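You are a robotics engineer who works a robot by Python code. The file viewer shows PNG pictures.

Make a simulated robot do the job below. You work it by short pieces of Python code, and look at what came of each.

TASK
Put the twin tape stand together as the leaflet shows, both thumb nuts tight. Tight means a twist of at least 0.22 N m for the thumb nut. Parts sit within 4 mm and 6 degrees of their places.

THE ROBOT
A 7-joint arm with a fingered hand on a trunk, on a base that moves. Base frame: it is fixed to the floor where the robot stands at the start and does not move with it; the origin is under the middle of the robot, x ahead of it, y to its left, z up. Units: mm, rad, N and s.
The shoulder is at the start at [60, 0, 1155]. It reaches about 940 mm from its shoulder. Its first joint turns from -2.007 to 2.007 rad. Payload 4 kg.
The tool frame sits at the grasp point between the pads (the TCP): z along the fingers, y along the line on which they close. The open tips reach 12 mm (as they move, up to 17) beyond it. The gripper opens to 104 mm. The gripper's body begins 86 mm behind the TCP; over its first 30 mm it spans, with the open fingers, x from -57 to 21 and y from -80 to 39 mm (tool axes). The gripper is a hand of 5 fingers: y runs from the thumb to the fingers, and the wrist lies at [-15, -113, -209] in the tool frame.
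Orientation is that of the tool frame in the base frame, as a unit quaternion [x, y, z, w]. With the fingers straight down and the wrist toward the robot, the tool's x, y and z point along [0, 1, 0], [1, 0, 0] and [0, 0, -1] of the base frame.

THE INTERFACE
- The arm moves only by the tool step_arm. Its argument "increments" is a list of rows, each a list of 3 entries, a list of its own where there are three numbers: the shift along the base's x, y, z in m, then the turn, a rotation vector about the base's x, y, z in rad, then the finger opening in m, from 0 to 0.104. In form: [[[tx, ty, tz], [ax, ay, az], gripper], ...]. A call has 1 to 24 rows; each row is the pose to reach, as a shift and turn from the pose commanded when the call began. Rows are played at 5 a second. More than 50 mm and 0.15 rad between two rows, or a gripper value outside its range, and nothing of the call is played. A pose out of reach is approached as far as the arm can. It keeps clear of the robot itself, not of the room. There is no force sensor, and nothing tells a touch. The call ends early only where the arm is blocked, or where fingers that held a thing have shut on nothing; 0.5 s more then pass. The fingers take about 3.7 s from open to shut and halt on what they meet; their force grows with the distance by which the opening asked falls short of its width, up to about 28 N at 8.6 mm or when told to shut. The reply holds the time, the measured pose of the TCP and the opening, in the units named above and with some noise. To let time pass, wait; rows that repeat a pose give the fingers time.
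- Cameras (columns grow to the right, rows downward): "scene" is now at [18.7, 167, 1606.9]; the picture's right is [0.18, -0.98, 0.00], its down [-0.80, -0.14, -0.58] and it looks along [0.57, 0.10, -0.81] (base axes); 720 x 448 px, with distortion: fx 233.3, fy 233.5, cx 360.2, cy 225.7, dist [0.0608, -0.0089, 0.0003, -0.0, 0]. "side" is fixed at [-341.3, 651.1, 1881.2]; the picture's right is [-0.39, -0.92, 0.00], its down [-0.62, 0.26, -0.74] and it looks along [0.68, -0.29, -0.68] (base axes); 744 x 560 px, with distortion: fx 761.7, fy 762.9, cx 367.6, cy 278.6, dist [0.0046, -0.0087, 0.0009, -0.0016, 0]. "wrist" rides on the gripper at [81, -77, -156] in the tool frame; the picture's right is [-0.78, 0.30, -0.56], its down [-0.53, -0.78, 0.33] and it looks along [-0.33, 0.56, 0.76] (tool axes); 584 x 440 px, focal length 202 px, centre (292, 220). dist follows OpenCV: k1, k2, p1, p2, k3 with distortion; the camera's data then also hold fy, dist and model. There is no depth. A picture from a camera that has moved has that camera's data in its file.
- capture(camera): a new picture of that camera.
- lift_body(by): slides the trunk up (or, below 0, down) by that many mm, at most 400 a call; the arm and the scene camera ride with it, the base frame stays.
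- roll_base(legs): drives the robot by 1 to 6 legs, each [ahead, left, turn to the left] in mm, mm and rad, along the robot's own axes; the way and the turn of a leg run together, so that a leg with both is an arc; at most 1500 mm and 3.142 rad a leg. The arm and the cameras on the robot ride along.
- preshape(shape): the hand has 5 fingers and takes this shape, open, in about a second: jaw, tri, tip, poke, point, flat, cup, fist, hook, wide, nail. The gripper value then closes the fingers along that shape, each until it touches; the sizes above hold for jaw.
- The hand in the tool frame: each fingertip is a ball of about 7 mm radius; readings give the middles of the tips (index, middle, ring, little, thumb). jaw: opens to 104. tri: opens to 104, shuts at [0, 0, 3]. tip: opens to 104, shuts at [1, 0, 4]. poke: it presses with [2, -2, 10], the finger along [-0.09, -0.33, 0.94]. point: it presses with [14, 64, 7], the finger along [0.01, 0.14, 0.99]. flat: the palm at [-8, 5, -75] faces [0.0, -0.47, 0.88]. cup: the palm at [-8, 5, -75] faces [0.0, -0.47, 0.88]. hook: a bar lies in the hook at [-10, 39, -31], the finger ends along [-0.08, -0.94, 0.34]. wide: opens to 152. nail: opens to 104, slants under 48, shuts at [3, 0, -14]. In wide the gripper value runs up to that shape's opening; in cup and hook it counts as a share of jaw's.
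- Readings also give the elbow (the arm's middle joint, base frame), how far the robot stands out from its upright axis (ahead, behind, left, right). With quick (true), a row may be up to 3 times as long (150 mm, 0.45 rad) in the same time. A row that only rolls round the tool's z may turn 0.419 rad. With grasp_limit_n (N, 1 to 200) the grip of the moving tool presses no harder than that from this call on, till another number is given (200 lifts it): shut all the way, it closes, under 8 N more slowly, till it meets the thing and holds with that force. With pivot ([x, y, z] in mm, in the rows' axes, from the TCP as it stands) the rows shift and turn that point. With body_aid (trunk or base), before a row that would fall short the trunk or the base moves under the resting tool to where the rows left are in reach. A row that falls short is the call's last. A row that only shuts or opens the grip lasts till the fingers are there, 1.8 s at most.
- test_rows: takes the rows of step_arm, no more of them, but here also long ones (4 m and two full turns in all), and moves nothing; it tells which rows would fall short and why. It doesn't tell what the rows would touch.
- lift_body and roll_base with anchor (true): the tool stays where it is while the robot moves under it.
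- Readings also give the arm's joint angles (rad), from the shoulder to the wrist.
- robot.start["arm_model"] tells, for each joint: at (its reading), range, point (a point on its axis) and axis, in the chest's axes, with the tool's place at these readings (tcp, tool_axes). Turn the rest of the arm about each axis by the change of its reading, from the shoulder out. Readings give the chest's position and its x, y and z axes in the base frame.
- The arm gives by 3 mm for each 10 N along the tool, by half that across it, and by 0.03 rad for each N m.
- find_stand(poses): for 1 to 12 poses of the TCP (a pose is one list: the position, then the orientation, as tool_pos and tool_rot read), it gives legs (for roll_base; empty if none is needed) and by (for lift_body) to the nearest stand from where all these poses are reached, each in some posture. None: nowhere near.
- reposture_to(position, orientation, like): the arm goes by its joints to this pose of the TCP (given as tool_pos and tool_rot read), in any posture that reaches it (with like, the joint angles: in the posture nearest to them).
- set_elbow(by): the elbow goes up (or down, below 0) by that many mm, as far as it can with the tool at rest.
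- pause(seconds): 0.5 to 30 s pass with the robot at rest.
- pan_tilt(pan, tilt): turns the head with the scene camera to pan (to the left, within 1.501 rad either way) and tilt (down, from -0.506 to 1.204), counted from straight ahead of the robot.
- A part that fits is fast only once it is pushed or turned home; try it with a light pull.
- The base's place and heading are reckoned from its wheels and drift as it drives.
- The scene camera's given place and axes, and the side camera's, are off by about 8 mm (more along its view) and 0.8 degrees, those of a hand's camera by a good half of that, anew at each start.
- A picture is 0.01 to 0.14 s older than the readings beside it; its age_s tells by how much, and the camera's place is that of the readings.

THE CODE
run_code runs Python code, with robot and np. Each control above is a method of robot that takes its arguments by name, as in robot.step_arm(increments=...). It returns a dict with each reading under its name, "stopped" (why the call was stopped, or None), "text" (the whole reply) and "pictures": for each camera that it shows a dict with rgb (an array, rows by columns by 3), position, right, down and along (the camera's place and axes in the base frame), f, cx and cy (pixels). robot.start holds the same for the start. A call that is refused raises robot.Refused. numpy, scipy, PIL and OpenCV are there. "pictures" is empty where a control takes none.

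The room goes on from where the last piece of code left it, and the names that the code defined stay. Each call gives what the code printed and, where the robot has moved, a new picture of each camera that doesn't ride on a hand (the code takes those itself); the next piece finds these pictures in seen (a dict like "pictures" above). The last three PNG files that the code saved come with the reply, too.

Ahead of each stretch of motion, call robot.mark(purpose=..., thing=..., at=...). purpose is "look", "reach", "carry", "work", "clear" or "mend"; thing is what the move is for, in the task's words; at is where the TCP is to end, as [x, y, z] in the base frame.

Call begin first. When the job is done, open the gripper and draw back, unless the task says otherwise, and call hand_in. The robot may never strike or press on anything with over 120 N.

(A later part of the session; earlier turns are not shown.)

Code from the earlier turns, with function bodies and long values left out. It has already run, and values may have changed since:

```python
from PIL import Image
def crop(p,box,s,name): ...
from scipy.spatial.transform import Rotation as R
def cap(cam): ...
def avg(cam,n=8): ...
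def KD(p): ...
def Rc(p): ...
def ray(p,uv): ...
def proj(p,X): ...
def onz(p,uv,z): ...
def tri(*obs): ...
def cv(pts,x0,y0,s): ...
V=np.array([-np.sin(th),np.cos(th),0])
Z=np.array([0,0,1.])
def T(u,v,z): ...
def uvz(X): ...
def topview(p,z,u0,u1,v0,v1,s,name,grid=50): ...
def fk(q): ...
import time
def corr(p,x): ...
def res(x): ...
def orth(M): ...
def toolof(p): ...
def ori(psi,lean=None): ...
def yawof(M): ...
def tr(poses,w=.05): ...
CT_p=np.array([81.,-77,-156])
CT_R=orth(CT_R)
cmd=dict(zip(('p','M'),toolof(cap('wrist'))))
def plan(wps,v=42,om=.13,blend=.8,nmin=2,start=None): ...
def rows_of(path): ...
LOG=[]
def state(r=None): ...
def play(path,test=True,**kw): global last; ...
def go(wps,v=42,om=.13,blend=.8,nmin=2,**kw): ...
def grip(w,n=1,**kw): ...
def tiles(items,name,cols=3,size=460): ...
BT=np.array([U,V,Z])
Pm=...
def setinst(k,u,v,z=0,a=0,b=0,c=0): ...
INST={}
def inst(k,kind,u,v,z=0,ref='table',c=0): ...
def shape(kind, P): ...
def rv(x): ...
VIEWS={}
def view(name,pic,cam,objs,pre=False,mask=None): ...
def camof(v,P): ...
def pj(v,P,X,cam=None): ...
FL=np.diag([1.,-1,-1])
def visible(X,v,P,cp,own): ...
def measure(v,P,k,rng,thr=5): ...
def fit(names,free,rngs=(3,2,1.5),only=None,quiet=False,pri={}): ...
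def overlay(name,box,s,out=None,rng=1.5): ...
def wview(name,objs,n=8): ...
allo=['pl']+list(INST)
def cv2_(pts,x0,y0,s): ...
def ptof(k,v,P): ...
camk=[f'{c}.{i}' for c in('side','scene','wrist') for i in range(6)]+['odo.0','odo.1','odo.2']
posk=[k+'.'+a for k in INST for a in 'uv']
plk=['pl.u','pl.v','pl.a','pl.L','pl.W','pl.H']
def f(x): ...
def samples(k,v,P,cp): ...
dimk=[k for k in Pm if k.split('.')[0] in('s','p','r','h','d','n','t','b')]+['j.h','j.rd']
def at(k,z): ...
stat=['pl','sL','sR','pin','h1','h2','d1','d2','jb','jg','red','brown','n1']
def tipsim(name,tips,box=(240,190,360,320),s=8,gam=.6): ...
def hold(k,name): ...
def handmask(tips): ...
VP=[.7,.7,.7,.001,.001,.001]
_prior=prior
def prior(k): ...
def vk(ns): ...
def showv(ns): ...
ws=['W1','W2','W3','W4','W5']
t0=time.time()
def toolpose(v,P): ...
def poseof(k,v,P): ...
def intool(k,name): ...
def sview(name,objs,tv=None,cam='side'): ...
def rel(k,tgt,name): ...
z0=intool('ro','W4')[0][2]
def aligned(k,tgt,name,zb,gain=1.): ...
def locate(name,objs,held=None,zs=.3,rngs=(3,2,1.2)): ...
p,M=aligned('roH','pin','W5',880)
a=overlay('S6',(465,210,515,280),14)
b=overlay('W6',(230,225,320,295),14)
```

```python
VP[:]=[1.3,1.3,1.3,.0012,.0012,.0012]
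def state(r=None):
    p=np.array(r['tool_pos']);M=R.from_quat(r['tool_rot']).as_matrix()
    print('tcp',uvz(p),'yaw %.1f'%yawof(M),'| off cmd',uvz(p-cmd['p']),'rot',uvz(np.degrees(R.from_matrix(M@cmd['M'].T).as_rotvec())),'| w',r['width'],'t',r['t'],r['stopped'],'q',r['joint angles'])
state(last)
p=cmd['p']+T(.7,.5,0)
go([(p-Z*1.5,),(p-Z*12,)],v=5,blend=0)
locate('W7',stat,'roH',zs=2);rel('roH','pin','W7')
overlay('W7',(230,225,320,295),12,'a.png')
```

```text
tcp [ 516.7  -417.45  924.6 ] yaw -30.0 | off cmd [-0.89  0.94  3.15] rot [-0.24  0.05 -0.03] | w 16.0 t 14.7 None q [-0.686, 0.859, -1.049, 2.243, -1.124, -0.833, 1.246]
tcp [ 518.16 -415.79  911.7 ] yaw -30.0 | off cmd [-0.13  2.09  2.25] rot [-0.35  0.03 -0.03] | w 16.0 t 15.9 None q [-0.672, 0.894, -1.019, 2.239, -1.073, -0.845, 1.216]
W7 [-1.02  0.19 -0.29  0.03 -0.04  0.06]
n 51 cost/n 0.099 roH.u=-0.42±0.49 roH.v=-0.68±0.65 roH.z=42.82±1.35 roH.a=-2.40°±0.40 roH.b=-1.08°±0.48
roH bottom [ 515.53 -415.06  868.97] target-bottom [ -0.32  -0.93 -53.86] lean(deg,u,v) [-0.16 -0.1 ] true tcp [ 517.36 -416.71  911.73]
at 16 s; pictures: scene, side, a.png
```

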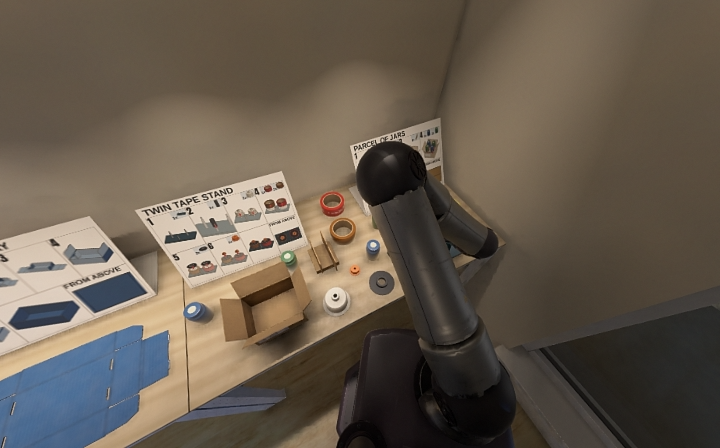

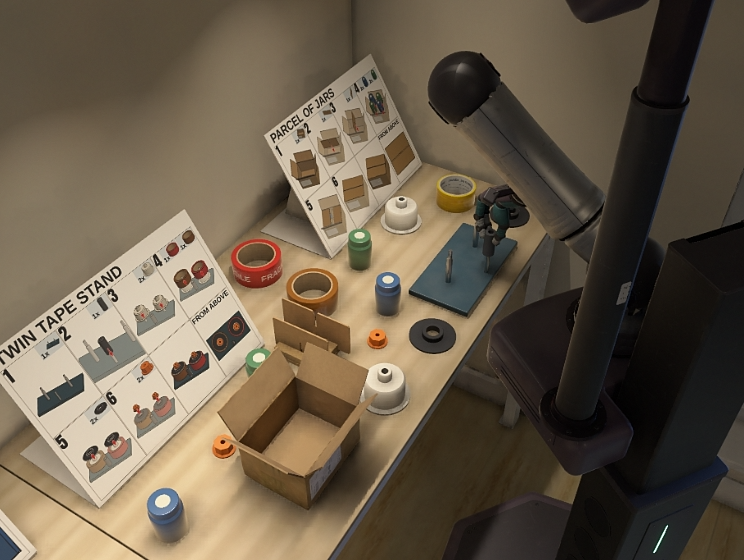

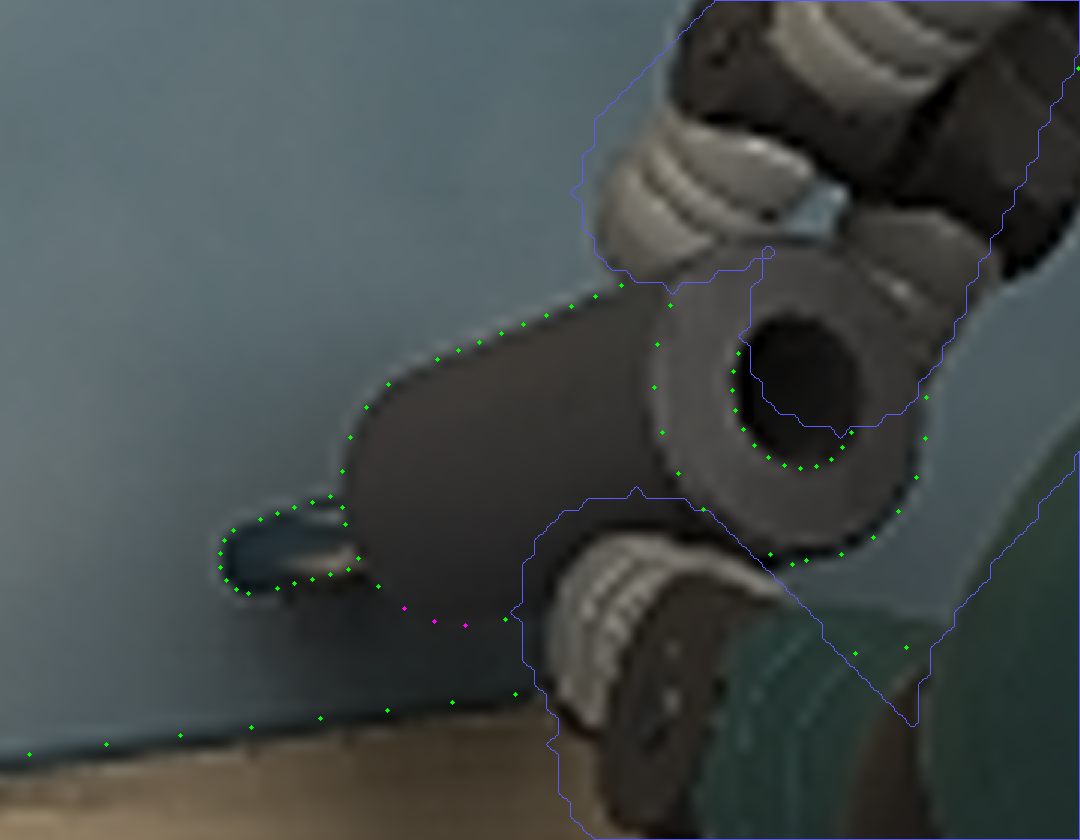

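```python
Pm['roH.z']=43.6
go([(cmd['p']+T(-.3,-.8,-53),)],v=14)
locate('W8',stat,'roH',zs=1);rel('roH','pin','W8')
overlay('W8',(100,80,420,400),3.5,'a.png')
```

```text
tcp [ 518.43 -417.11  858.7 ] yaw -29.9 | off cmd [0.44 1.58 2.25] rot [-0.32 -0.08  0.05] | w 17.1 t 17.6 None q [-0.611, 1.065, -0.913, 2.21, -0.869, -0.916, 1.108]
W8 [-1.6   1.02 -0.25  0.09  0.01 -0.01]
n 53 cost/n 0.157 roH.u=-0.72±0.37 roH.v=-0.28±0.39 roH.z=43.05±0.88 roH.a=-2.38°±0.33 roH.b=-0.99°±0.39
roH bottom [ 515.5  -415.94  815.37] target-bottom [-0.29 -0.04 -0.26] lean(deg,u,v) [-0.46 -0.21] true tcp [ 516.94 -417.16  858.38]
at 18 s; pictures: scene, side, a.png
```

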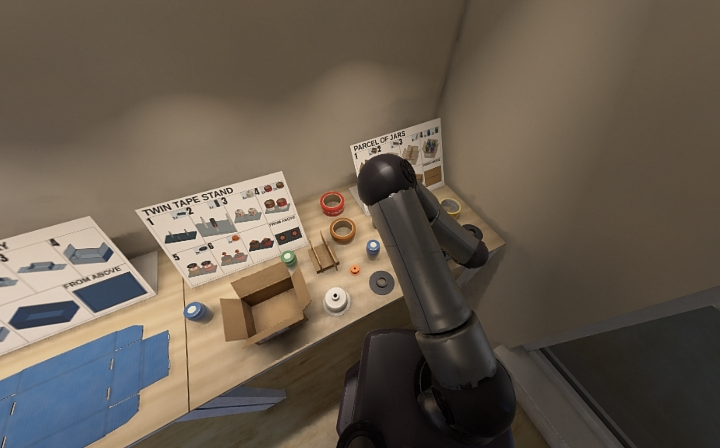

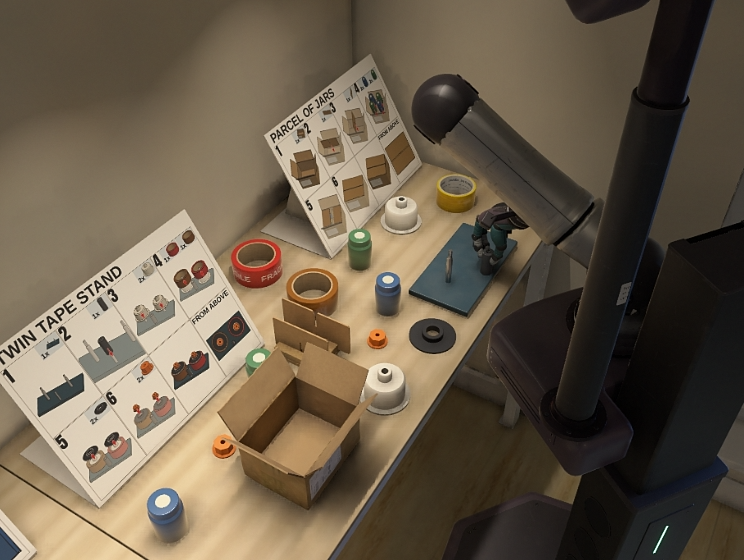

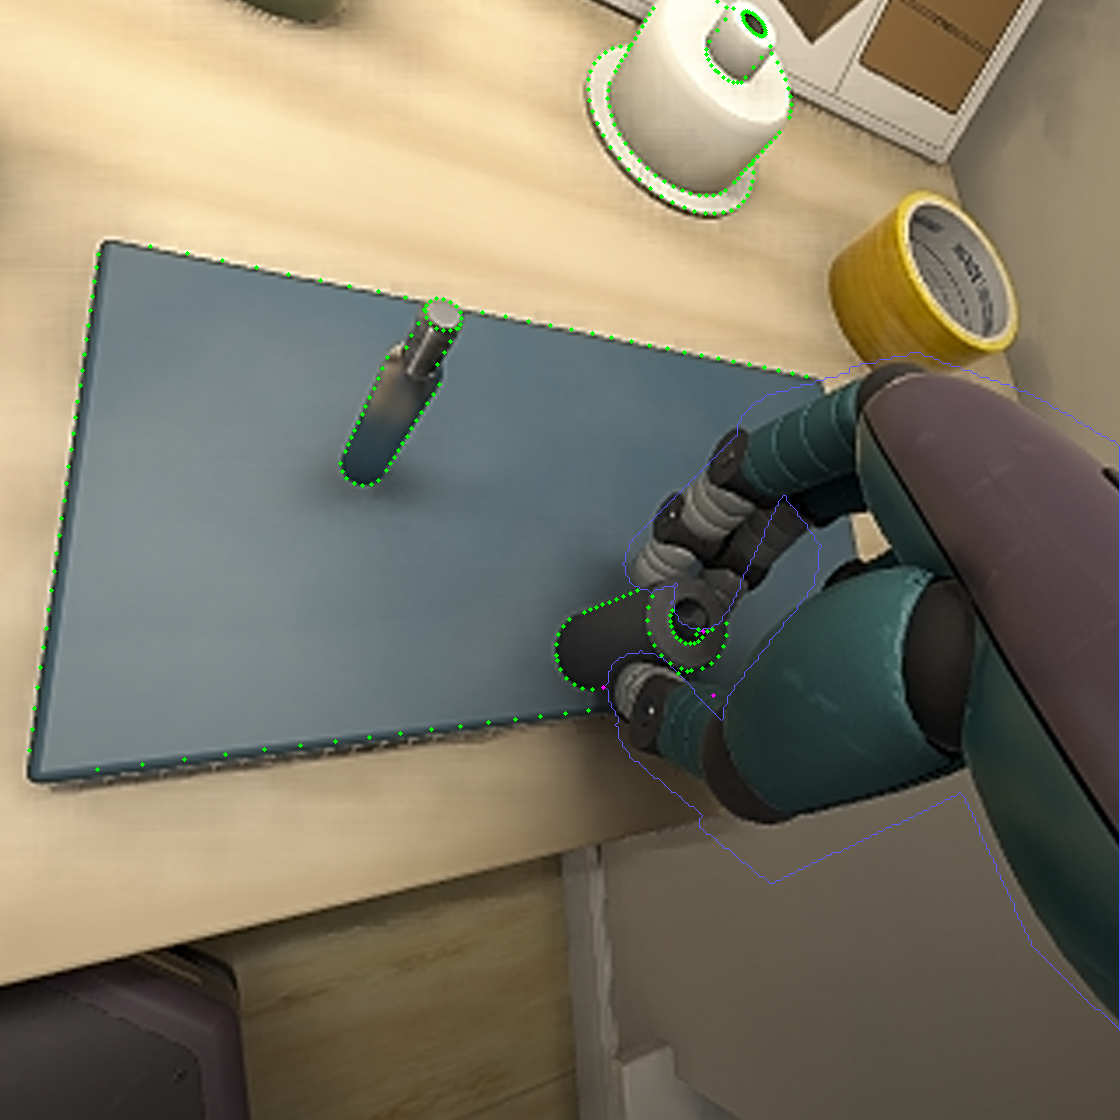

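```python
robot.mark(purpose='work',thing='roller',at=list(cmd['p']-Z*1.5))
go([(cmd['p']-Z*1.5,)],v=20)
robot.mark(purpose='clear',thing='roller',at=list(cmd['p']))
grip(36)
inst('roP','roller',Pm['pin.u'],Pm['pin.v'],ref='plate');stat=[k for k in stat if k!='pin']
robot.mark(purpose='reach',thing='hub',at=list(at('h2',836)))
go([(cmd['p']+Z*85,None,48),(at('h2',935),ori(-55),96),(at('h2',890),None,98)],blend=1.1,v=36)
print(last['fingertips'])
locate('W9',stat)
overlay('W9',(60,60,460,420),3,'a.png')
sview('S9',['pl','sL','sR','roP'])
overlay('S9',(400,190,540,320),8,'b.png')
```

```text
tcp [ 518.52 -417.67  859.6 ] yaw -29.9 | off cmd [0.53 1.02 4.65] rot [-0.32 -0.08  0.05] | w 16.2 t 18.4 None q [-0.611, 1.065, -0.911, 2.208, -0.869, -0.915, 1.11]
tcp [ 517.63 -418.38  857.4 ] yaw -30.0 | off cmd [-0.36  0.31  2.45] rot [-0.35  0.03 -0.03] | w 35.7 t 19.9 None q [-0.609, 1.072, -0.908, 2.208, -0.862, -0.916, 1.105]
[[8.3, 25.2, 3.5], [-9.0, 25.0, 3.8], [-24.8, -8.2, -55.3], [-37.6, -8.2, -62.1], [0.0, -26.1, 2.9]]
tcp [ 760.97 -489.04  892.2 ] yaw -55.0 | off cmd [-0.59  1.7   2.2 ] rot [ 0.12  0.34 -0.  ] | w 97.7 t 23.1 None q [-0.738, 1.281, -1.037, 1.408, -1.773, -0.492, 2.82]
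[[7.8, 55.0, 5.0], [-9.5, 56.1, 4.7], [-24.8, -8.2, -55.3], [-35.6, -7.9, -62.7], [0.3, -57.0, 1.8]]
W9 [-0.47 -0.22  1.03 -0.   -0.04 -0.03]
at 23 s; pictures: scene, side, a.png, b.png
```

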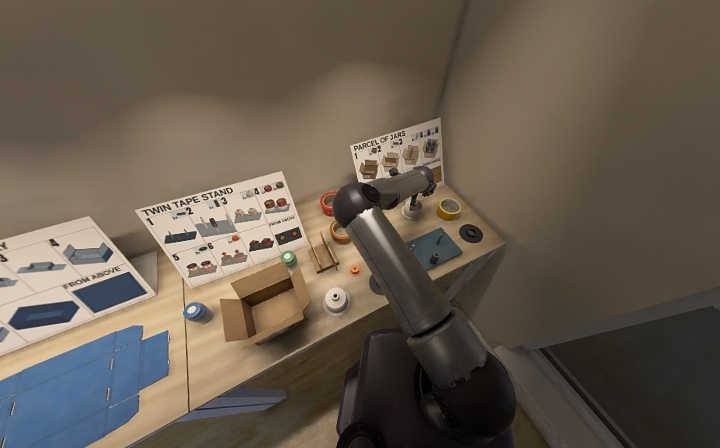

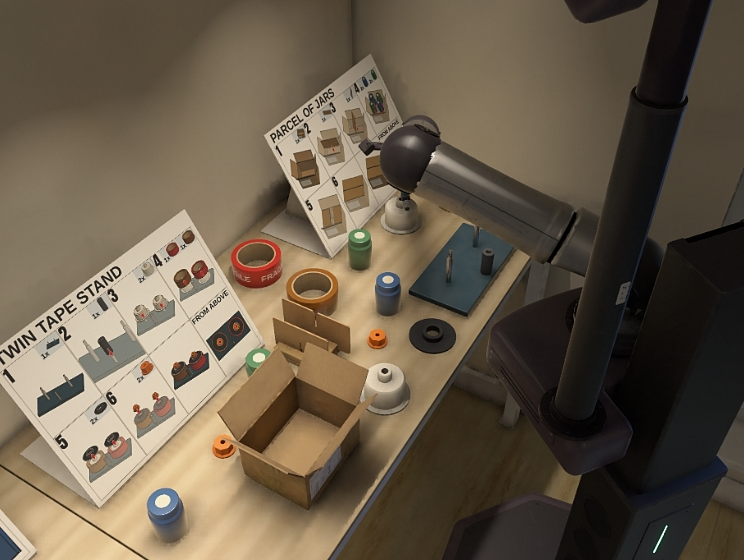

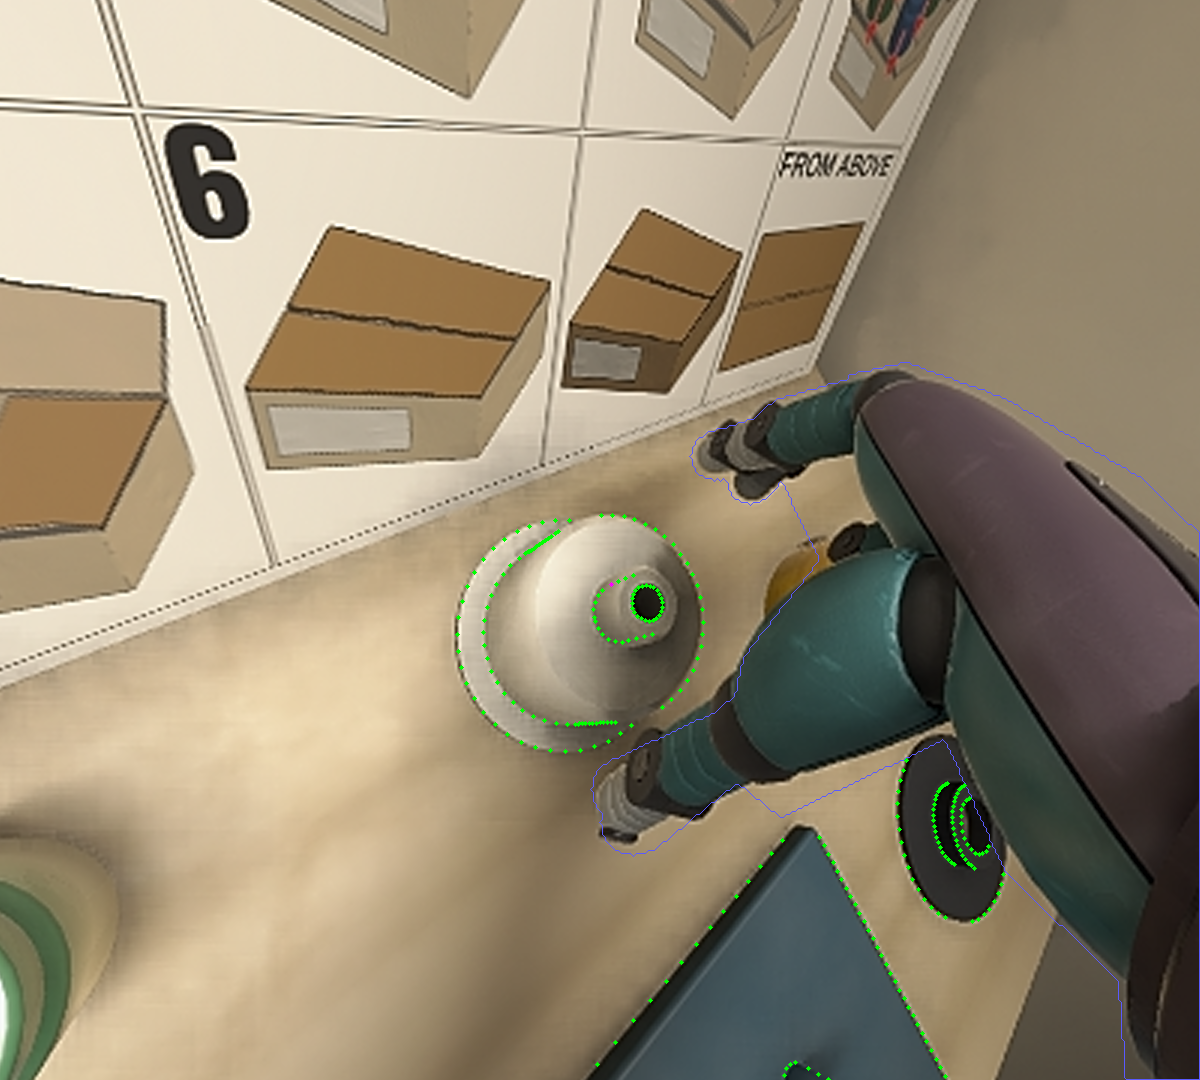

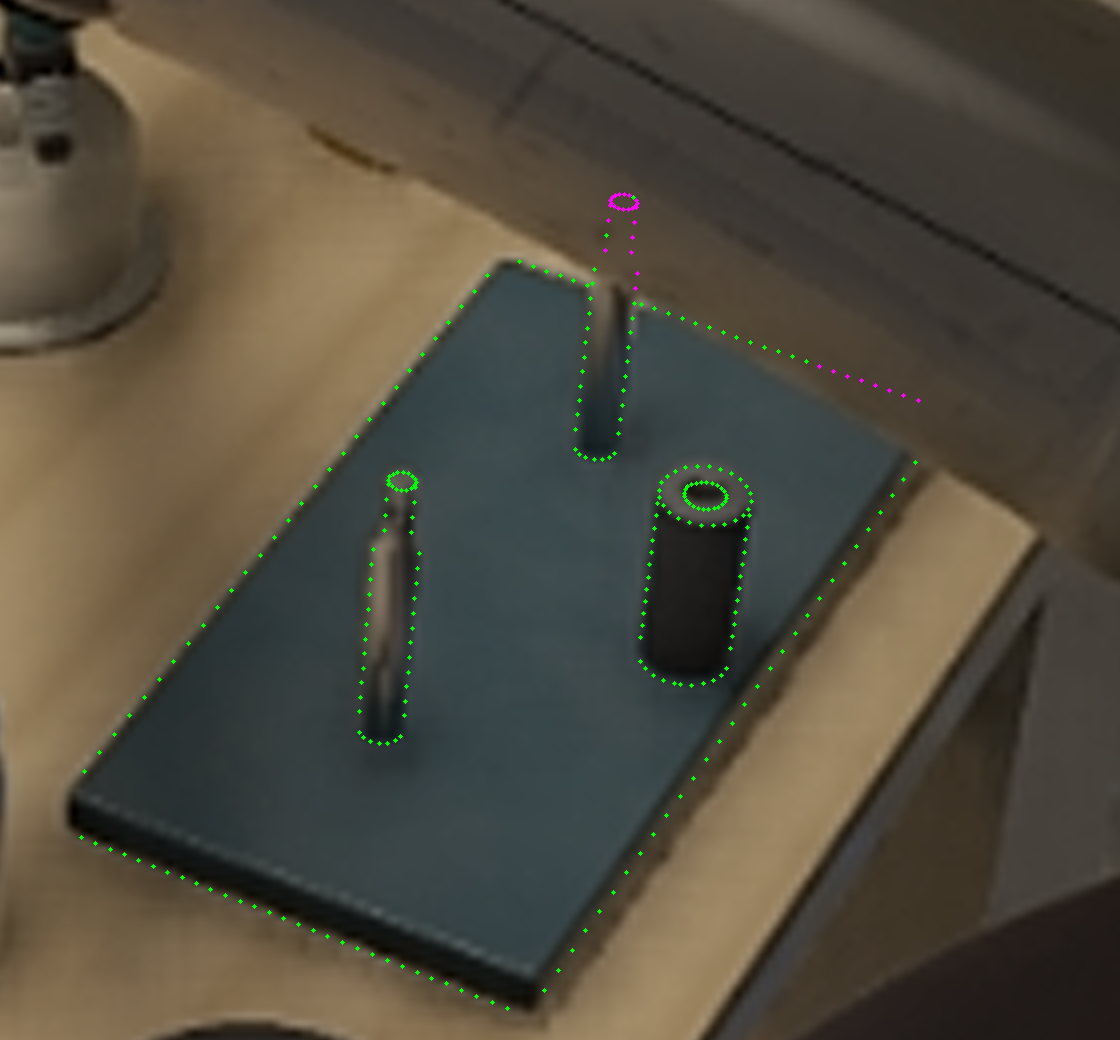

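```python
Pm['h.hc']=48.;_shape=shape
def shape(kind,P):
    if kind=='hub':return [(P['h.rf'],0,P['h.hf'],'t'),(P['h.rb'],P['h.hf'],P['h.hb'],'fbs'),(P['h.rs'],P['h.hc'],P['h.hs'],'bs')],[(P['h.ri'],P['h.hs'])]
    return _shape(kind,P)
Pm['h.rs']=11.8
hk=[k for k in Pm if k.startswith('h.')]
fit(['W1','W2','W3','W5','W9','S0'],hk+['h2.u','h2.v'],only=['h2'],rngs=(1.5,1.2))
def goal(name,X):
    return cmd['p']+BT.T@(np.array(X)-toolpose(VIEWS[name],Pm)[0])
print(toolpose(VIEWS['W9'],Pm)[0])
g=goal('W9',[Pm['h2.u'],Pm['h2.v'],835])
go([(np.r_[g[:2],g[2]+35],),(g,None,92)],v=22)
locate('W10',stat);hold('h2','W10')
grip(0,grasp_limit_n=16)
stat=[k for k in stat if k!='h2']+['roP']
locate('W11',stat,'h2H')
Image.fromarray(np.hstack([overlay('W10',(190,170,370,350),5),overlay('W11',(190,170,370,350),5)])).save('a.png')
```

```text
n 790 cost/n 0.114 h.rf=47.02±0.09 h.hf=3.28±0.16 h.rb=37.25±0.07 h.hb=43.16±0.25 h.rs=12.93±0.12 h.hs=64.39±0.13 h.ri=6.21±0.09 h.hc=47.39±0.23 h2.u=761.59±0.06 h2.v=-490.88±0.08
[ 759.98 -490.62  890.59]
tcp [ 763.22 -489.69  834.9 ] yaw -55.0 | off cmd [0.06 1.31 0.49] rot [ 0.12  0.34 -0.  ] | w 92.7 t 24.7 None q [-0.7, 1.374, -0.962, 1.36, -1.689, -0.412, 2.775]
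W10 [ 0.63  1.02  0.88  0.02 -0.05  0.12]
expected in tool [-0.81 -0.4  32.9 ]
tcp [ 763.08 -489.71  834.8 ] yaw -55.0 | off cmd [-0.08  1.29  0.39] rot [ 0.    0.46 -0.  ] | w 66.8 t 26.7 None q [-0.7, 1.374, -0.96, 1.36, -1.689, -0.412, 2.775]
[[8.8, 39.3, 4.0], [-10.0, 38.7, 3.7], [-24.9, -6.5, -62.0], [-36.1, -8.1, -68.4], [0.2, -41.6, 3.4]]
W11 [ 0.82  0.03 -0.49  0.01 -0.02  0.01]
n 105 cost/n 0.089 h2H.u=-0.33±0.13 h2H.v=-2.87±0.16 h2H.z=32.68±0.24 h2H.a=-0.46°±0.21 h2H.b=0.26°±0.21
at 27 s; pictures: scene, side, a.png
```

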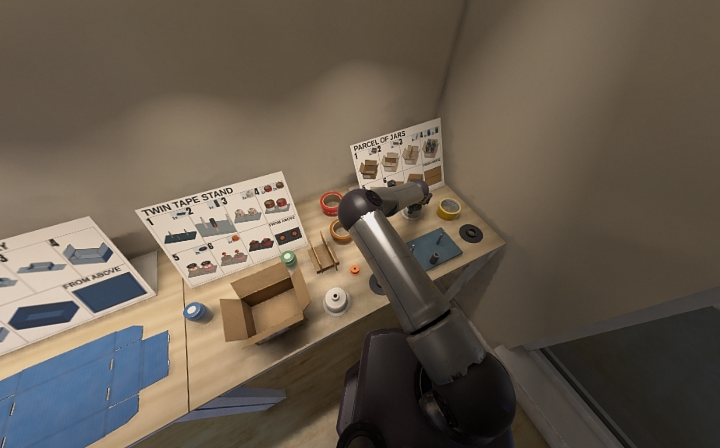

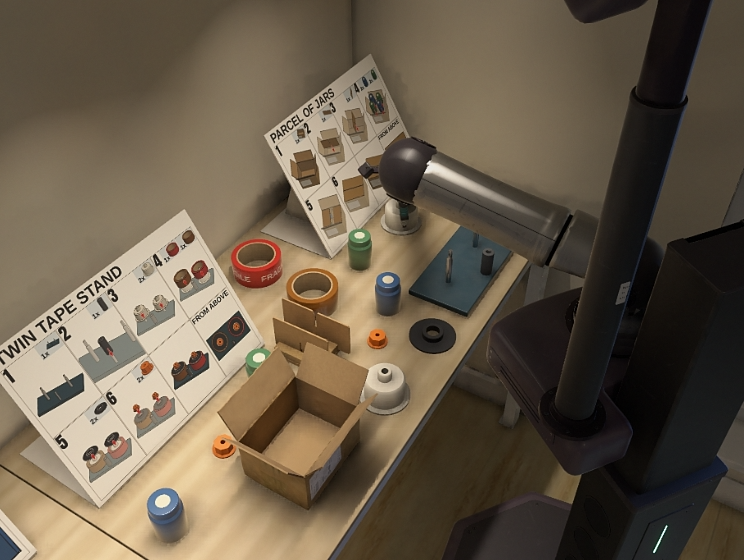

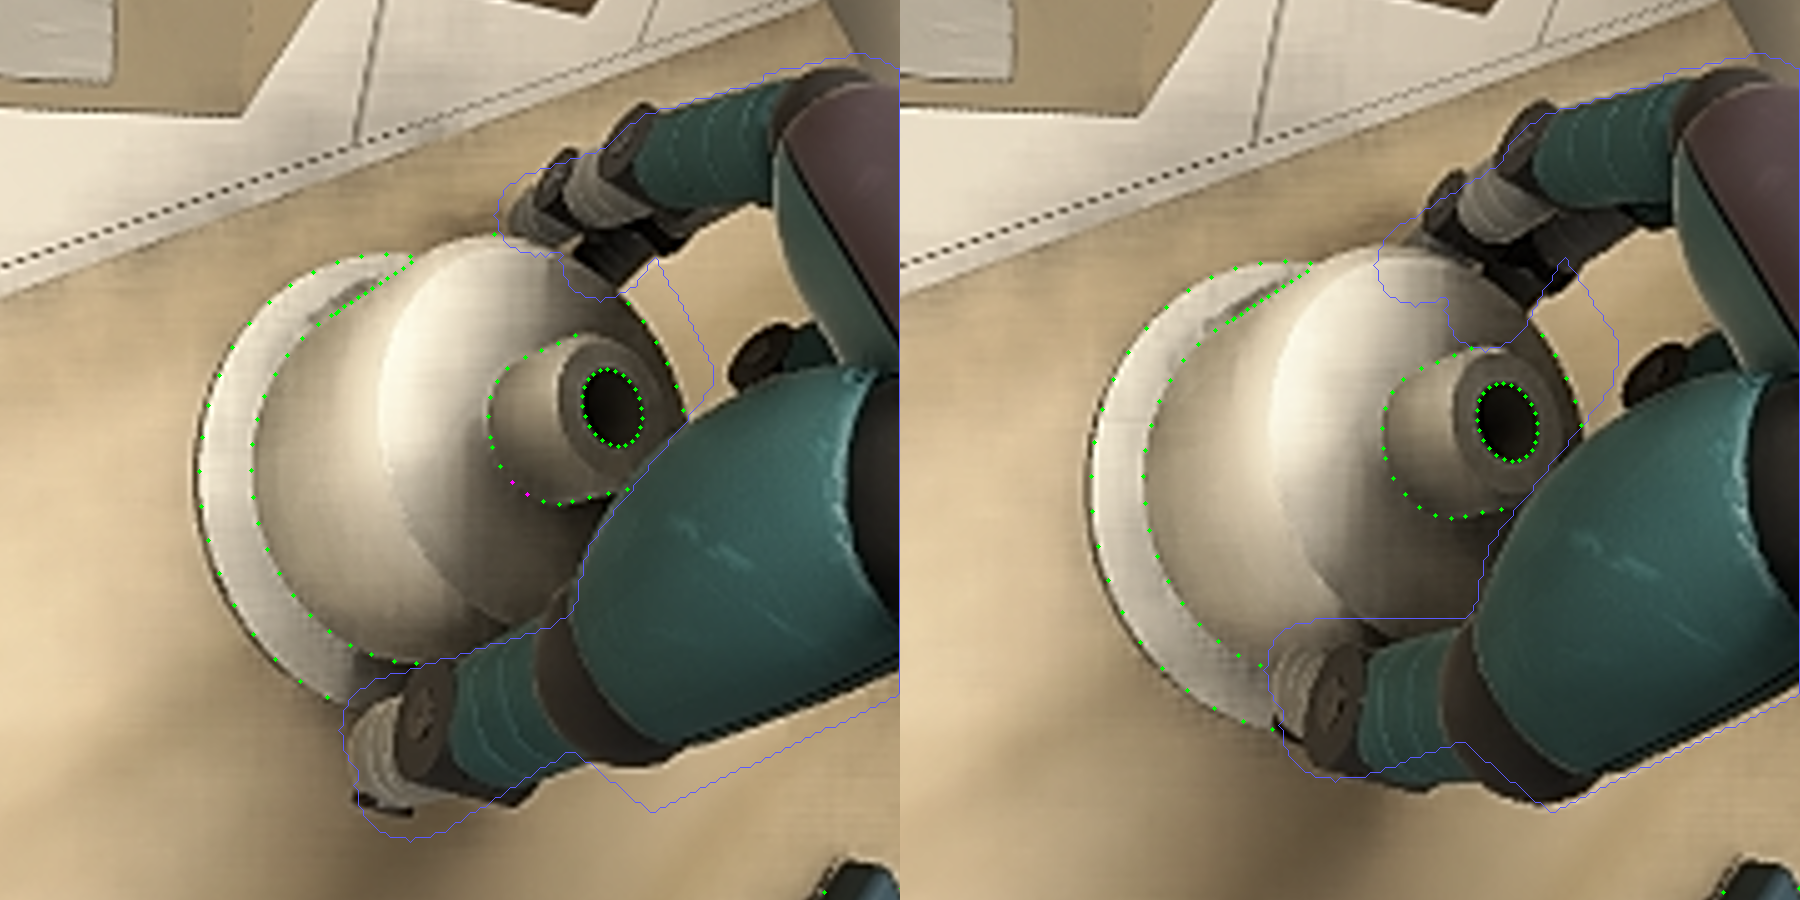

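```python
def over(k,tgt,psi,zb):
    # tool pose that puts held part k upright with its bottom at zb over tgt
    M=ori(psi);ax=M@(rv([Pm[k+'.a'],Pm[k+'.b'],0])@FL)[:,2];c=np.cross(ax,Z);n=np.linalg.norm(c)
    M=rv(c/max(n,1e-9)*np.arcsin(n))@M
    return at(tgt,zb)-M@np.array([Pm[k+'.'+a] for a in 'uvz']),M
p,M=over('h2H','sR',-15,904)
robot.mark(purpose='carry',thing='hub',at=list(p-Z*89))
go([(cmd['p']+Z*115,),(p+Z*25,M),(p,)],blend=1.1)
locate('W12',stat,'h2H');rel('h2H','sR','W12')
sview('S12',['pl','sL','sR','roP','h2H'],'W12')
overlay('W12',(40,120,400,420),3.5,'a.png');overlay('S12',(420,150,540,300),8,'b.png')
```

```text
tcp [ 575.2  -480.59  937.1 ] yaw -14.8 | off cmd [0.31 1.52 0.45] rot [0.05 0.06 0.24] | w 66.4 t 29.6 None q [-0.421, 0.841, -0.874, 1.937, -1.37, -0.864, 1.196]
W12 [-0.66  0.19 -1.12  0.06  0.06  0.08]
n 103 cost/n 0.088 h2H.u=-0.16±0.13 h2H.v=-3.08±0.16 h2H.z=32.47±0.25 h2H.a=-0.42°±0.21 h2H.b=0.41°±0.22
h2H bottom [ 569.94 -479.09  904.05] target-bottom [  1.79  -2.67 -88.95] lean(deg,u,v) [ 0.02 -0.26] true tcp [ 573.25 -479.71  936.49]
at 30 s; pictures: scene, side, a.png, b.png
```

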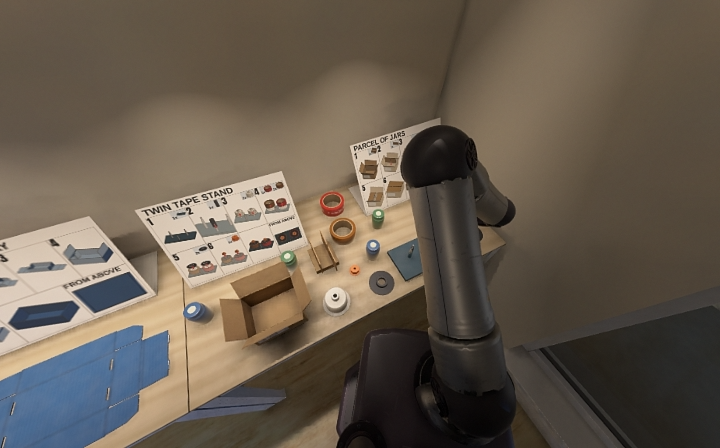

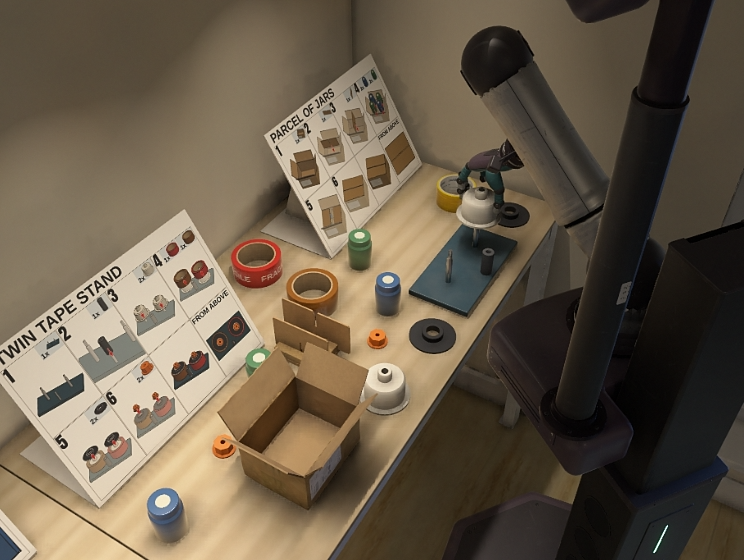

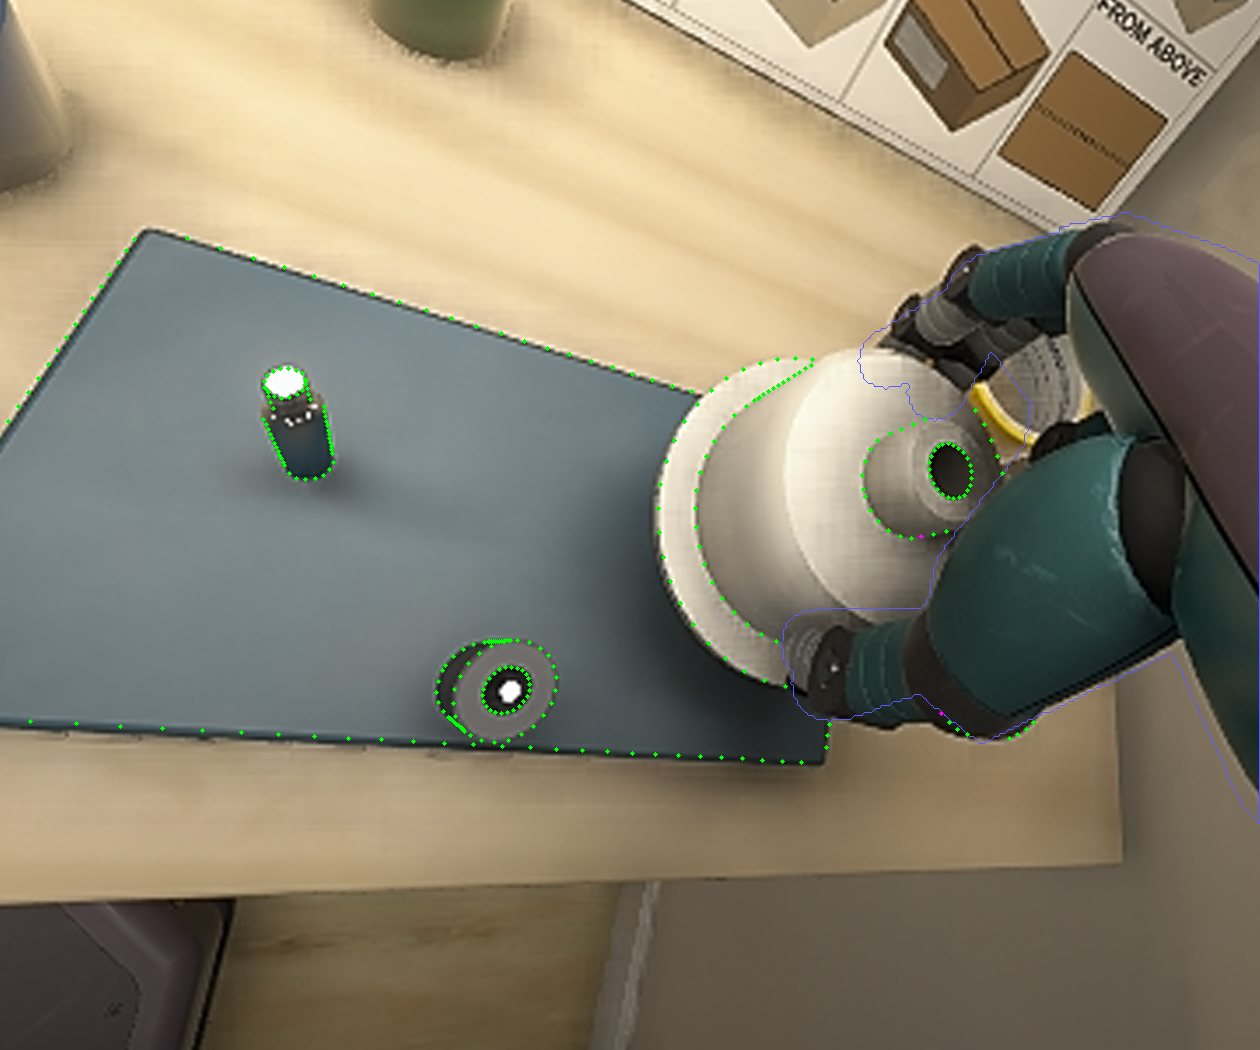

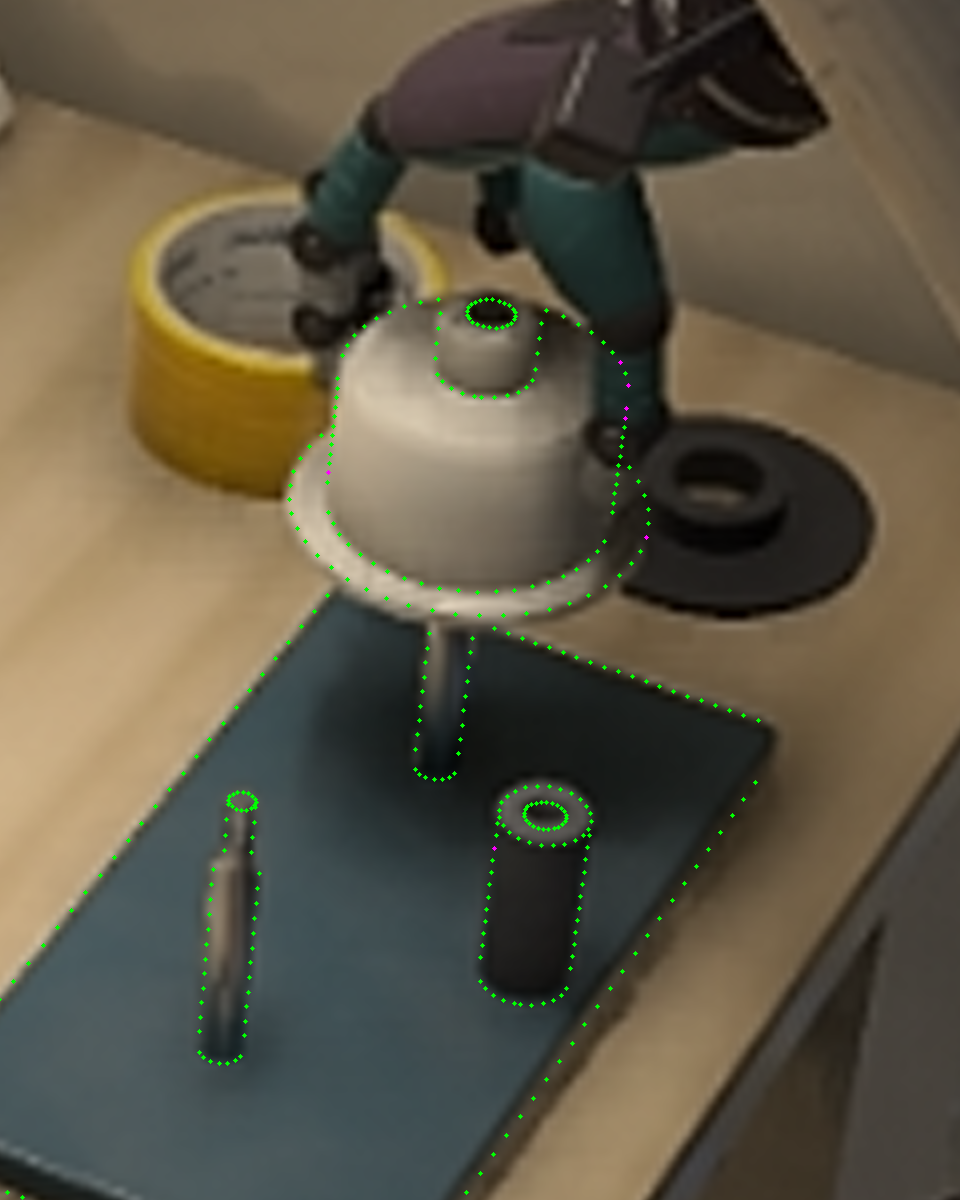

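```python
p,M=aligned('h2H','sR','W12',901)
go([(p,M),(p-Z*16,)],v=6,blend=0)
locate('W13',stat,'h2H',zs=1);rel('h2H','sR','W13')
overlay('W13',(40,120,400,420),3,'a.png')
```

```text
h2H bottom [ 569.94 -479.09  904.05] target-bottom [  1.79  -2.67 -88.95] lean(deg,u,v) [ 0.02 -0.26] true tcp [ 573.25 -479.71  936.49]
tcp [ 576.35 -483.41  920.  ] yaw -14.9 | off cmd [-0.32  1.22  2.39] rot [0.31 0.08 0.15] | w 66.4 t 31.4 None q [-0.398, 0.887, -0.843, 1.922, -1.319, -0.86, 1.159]
W13 [-1.62  0.15 -0.49  0.07  0.07  0.06]
n 105 cost/n 0.077 h2H.u=-0.11±0.13 h2H.v=-3.21±0.17 h2H.z=32.04±0.38 h2H.a=-0.48°±0.21 h2H.b=0.22°±0.24
h2H bottom [ 572.02 -482.04  886.72] target-bottom [ -0.29   0.28 -71.62] lean(deg,u,v) [0.11 0.02] true tcp [ 575.5  -482.7   918.73]
at 31 s; pictures: scene, side, a.png
```

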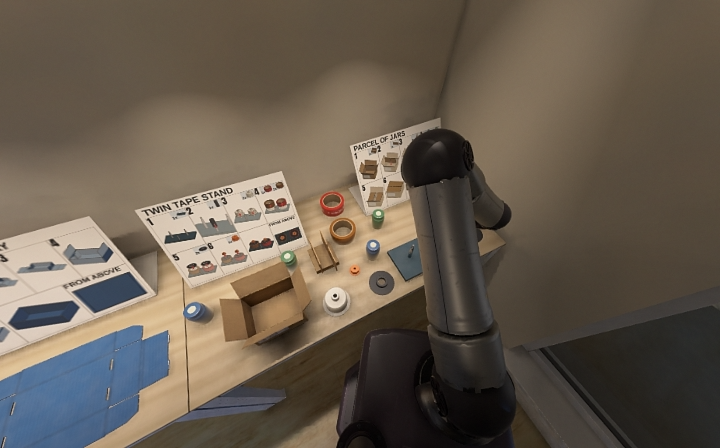

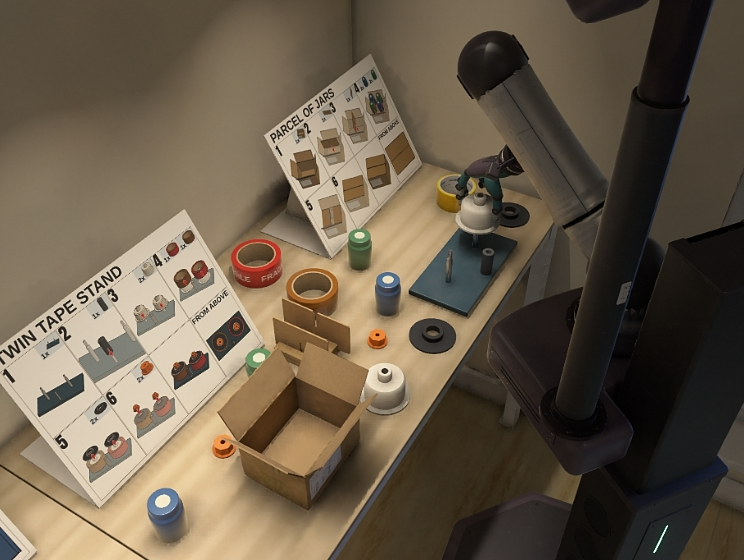

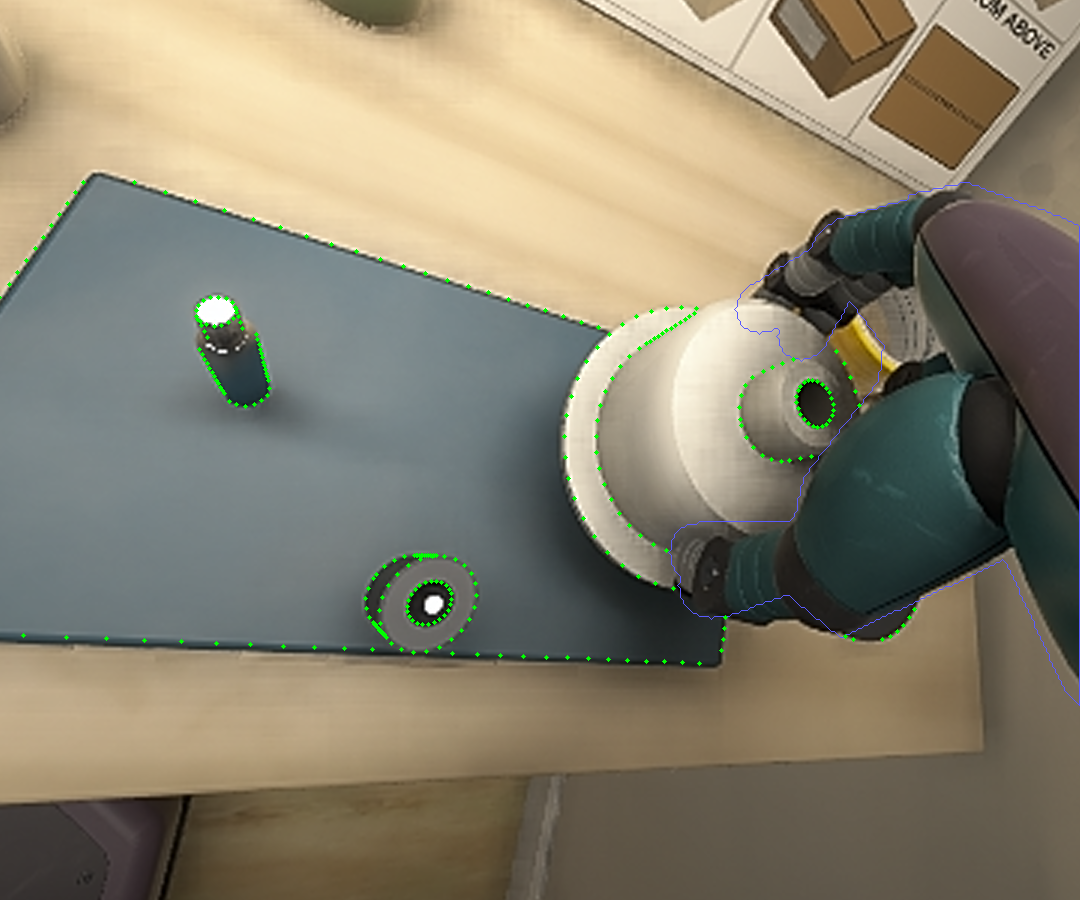

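```python
def dz(): return last['tool_pos'][2]-cmd['p'][2]
go([(cmd['p']+T(-.2,.2,-16),)],v=7)
locate('W14',stat,'h2H',zs=1);d,_,_=rel('h2H','sR','W14')
if abs(d[2]+55.5)<2:
    go([(cmd['p']+T(0,0,d[2]-1.5),)],v=14)
    locate('W15',stat,'h2H',zs=1);rel('h2H','sR','W15')
    overlay('W15',(40,120,400,420),3,'a.png')
```

```text
tcp [ 575.93 -483.48  903.7 ] yaw -14.9 | off cmd [-0.54  0.96  2.09] rot [0.31 0.08 0.15] | w 66.4 t 32.7 None q [-0.38, 0.922, -0.819, 1.92, -1.271, -0.862, 1.117]
W14 [-2.23 -0.56 -0.2   0.05  0.08 -0.04]
n 105 cost/n 0.072 h2H.u=-0.07±0.13 h2H.v=-3.18±0.17 h2H.z=32.00±0.37 h2H.a=-0.52°±0.21 h2H.b=0.23°±0.24
h2H bottom [ 571.18 -482.03  871.25] target-bottom [  0.56   0.27 -56.14] lean(deg,u,v) [ 0.12 -0.06] true tcp [ 574.65 -482.76  903.21]
tcp [ 577.89 -483.18  849.1 ] yaw -14.9 | off cmd [1.42 1.26 5.14] rot [-0.27 -0.    0.15] | w 65.9 t 34.4 None q [-0.346, 1.066, -0.754, 1.885, -1.096, -0.878, 0.991]
W15 [-0.89 -0.73 -0.17 -0.05  0.04  0.02]
n 95 cost/n 0.074 h2H.u=0.17±0.13 h2H.v=-3.77±0.17 h2H.z=31.40±0.43 h2H.a=-0.56°±0.21 h2H.b=0.45°±0.28
h2H bottom [ 571.97 -481.99  817.27] target-bottom [-0.23  0.23 -2.17] lean(deg,u,v) [-0.24  0.16] true tcp [ 575.79 -482.87  848.65]
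at 34 s; pictures: scene, side, a.png
```

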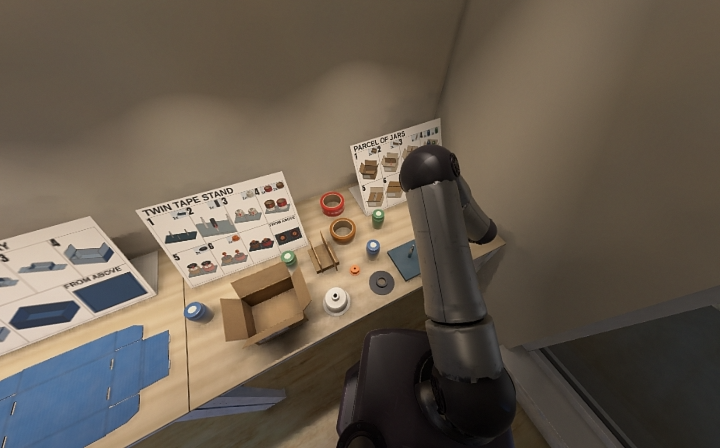

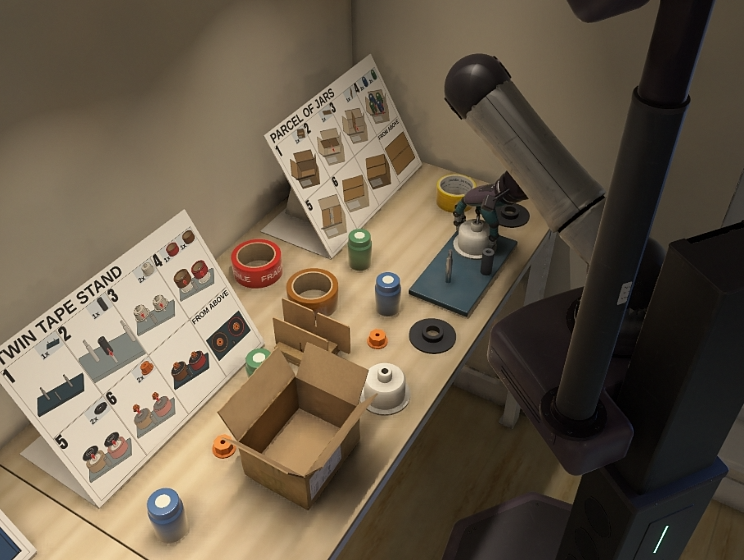

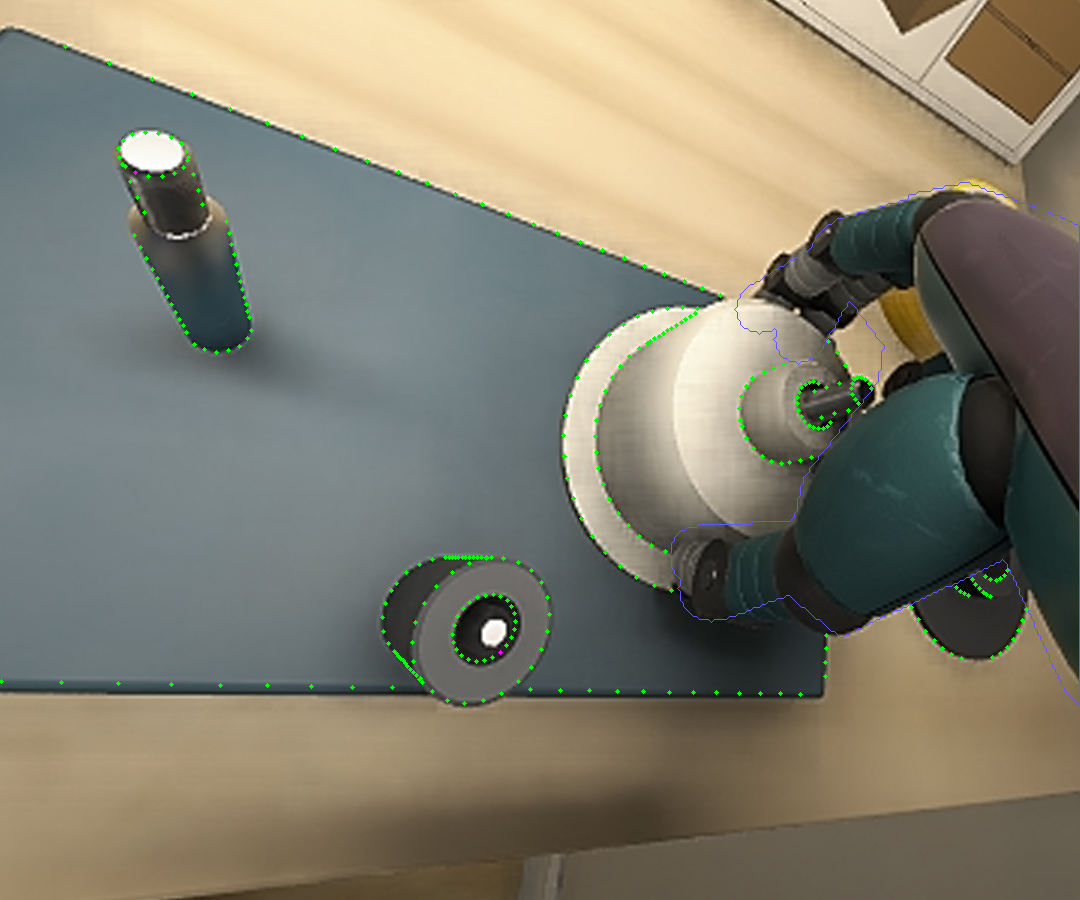

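```python
robot.mark(purpose='clear',thing='hub',at=list(cmd['p']))
grip(88)
inst('hR','hub',Pm['sR.u'],Pm['sR.v'],z=1,ref='plate')
locate('W16',stat);VIEWS['W16']['objs'].append('hR');fit(['W16'],['hR.u','hR.v','hR.z'],only=['hR'])
def test(wps):
    path=[];M=cmd['M'];w=cmd['w']
    for x in wps:
        M=x[1] if len(x)>1 and x[1] is not None else M;w=x[2] if len(x)>2 and x[2] is not None else w;path.append((np.array(x[0]),M,w))
    return robot.test_rows(increments=rows_of(path))['text'].split('\n')[0]
for psi in(-20,0,20,35,50,65):
    print(psi,test([(cmd['p']+Z*85,),(at('h1',935)-V*30,ori(psi),98),(at('h1',885),),(at('h1',835),),(at('h1',950)-V*30,),(at('sL',950),ori(0)),(at('sL',845),)]))
```

```text
tcp [ 576.66 -484.51  846.2 ] yaw -14.8 | off cmd [ 0.19 -0.07  2.24] rot [-0.2   0.14  0.25] | w 88.8 t 35.9 None q [-0.344, 1.073, -0.75, 1.885, -1.089, -0.878, 0.984]
[[8.4, 50.5, 4.7], [-9.1, 51.6, 3.9], [-24.3, -6.7, -56.0], [-36.3, -7.9, -61.8], [0.0, -51.6, 2.9]]
W16 [-0.73  0.24 -1.14 -0.03  0.06  0.04]
n 92 cost/n 0.077 hR.u=572.14±0.12 hR.v=-482.06±0.15 hR.z=1.75±0.33
-20 every row is in reach
0 would fall short: row 4 (row 4: the arm would meet the robot's body; short by 30.0 mm and 0.0 rad; another posture of the arm reaches the last pose; with body_aid the robot looks for a place from which the rows are in reach)
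20 would fall short: row 4 (row 4: the arm would meet the robot's body; short by 21.0 mm and 0.0 rad; another posture of the arm reaches the last pose; with body_aid the robot looks for a place from which the rows are in reach)
35 every row is in reach
50 every row is in reach
65 every row is in reach
at 36 s; pictures: scene, side
```

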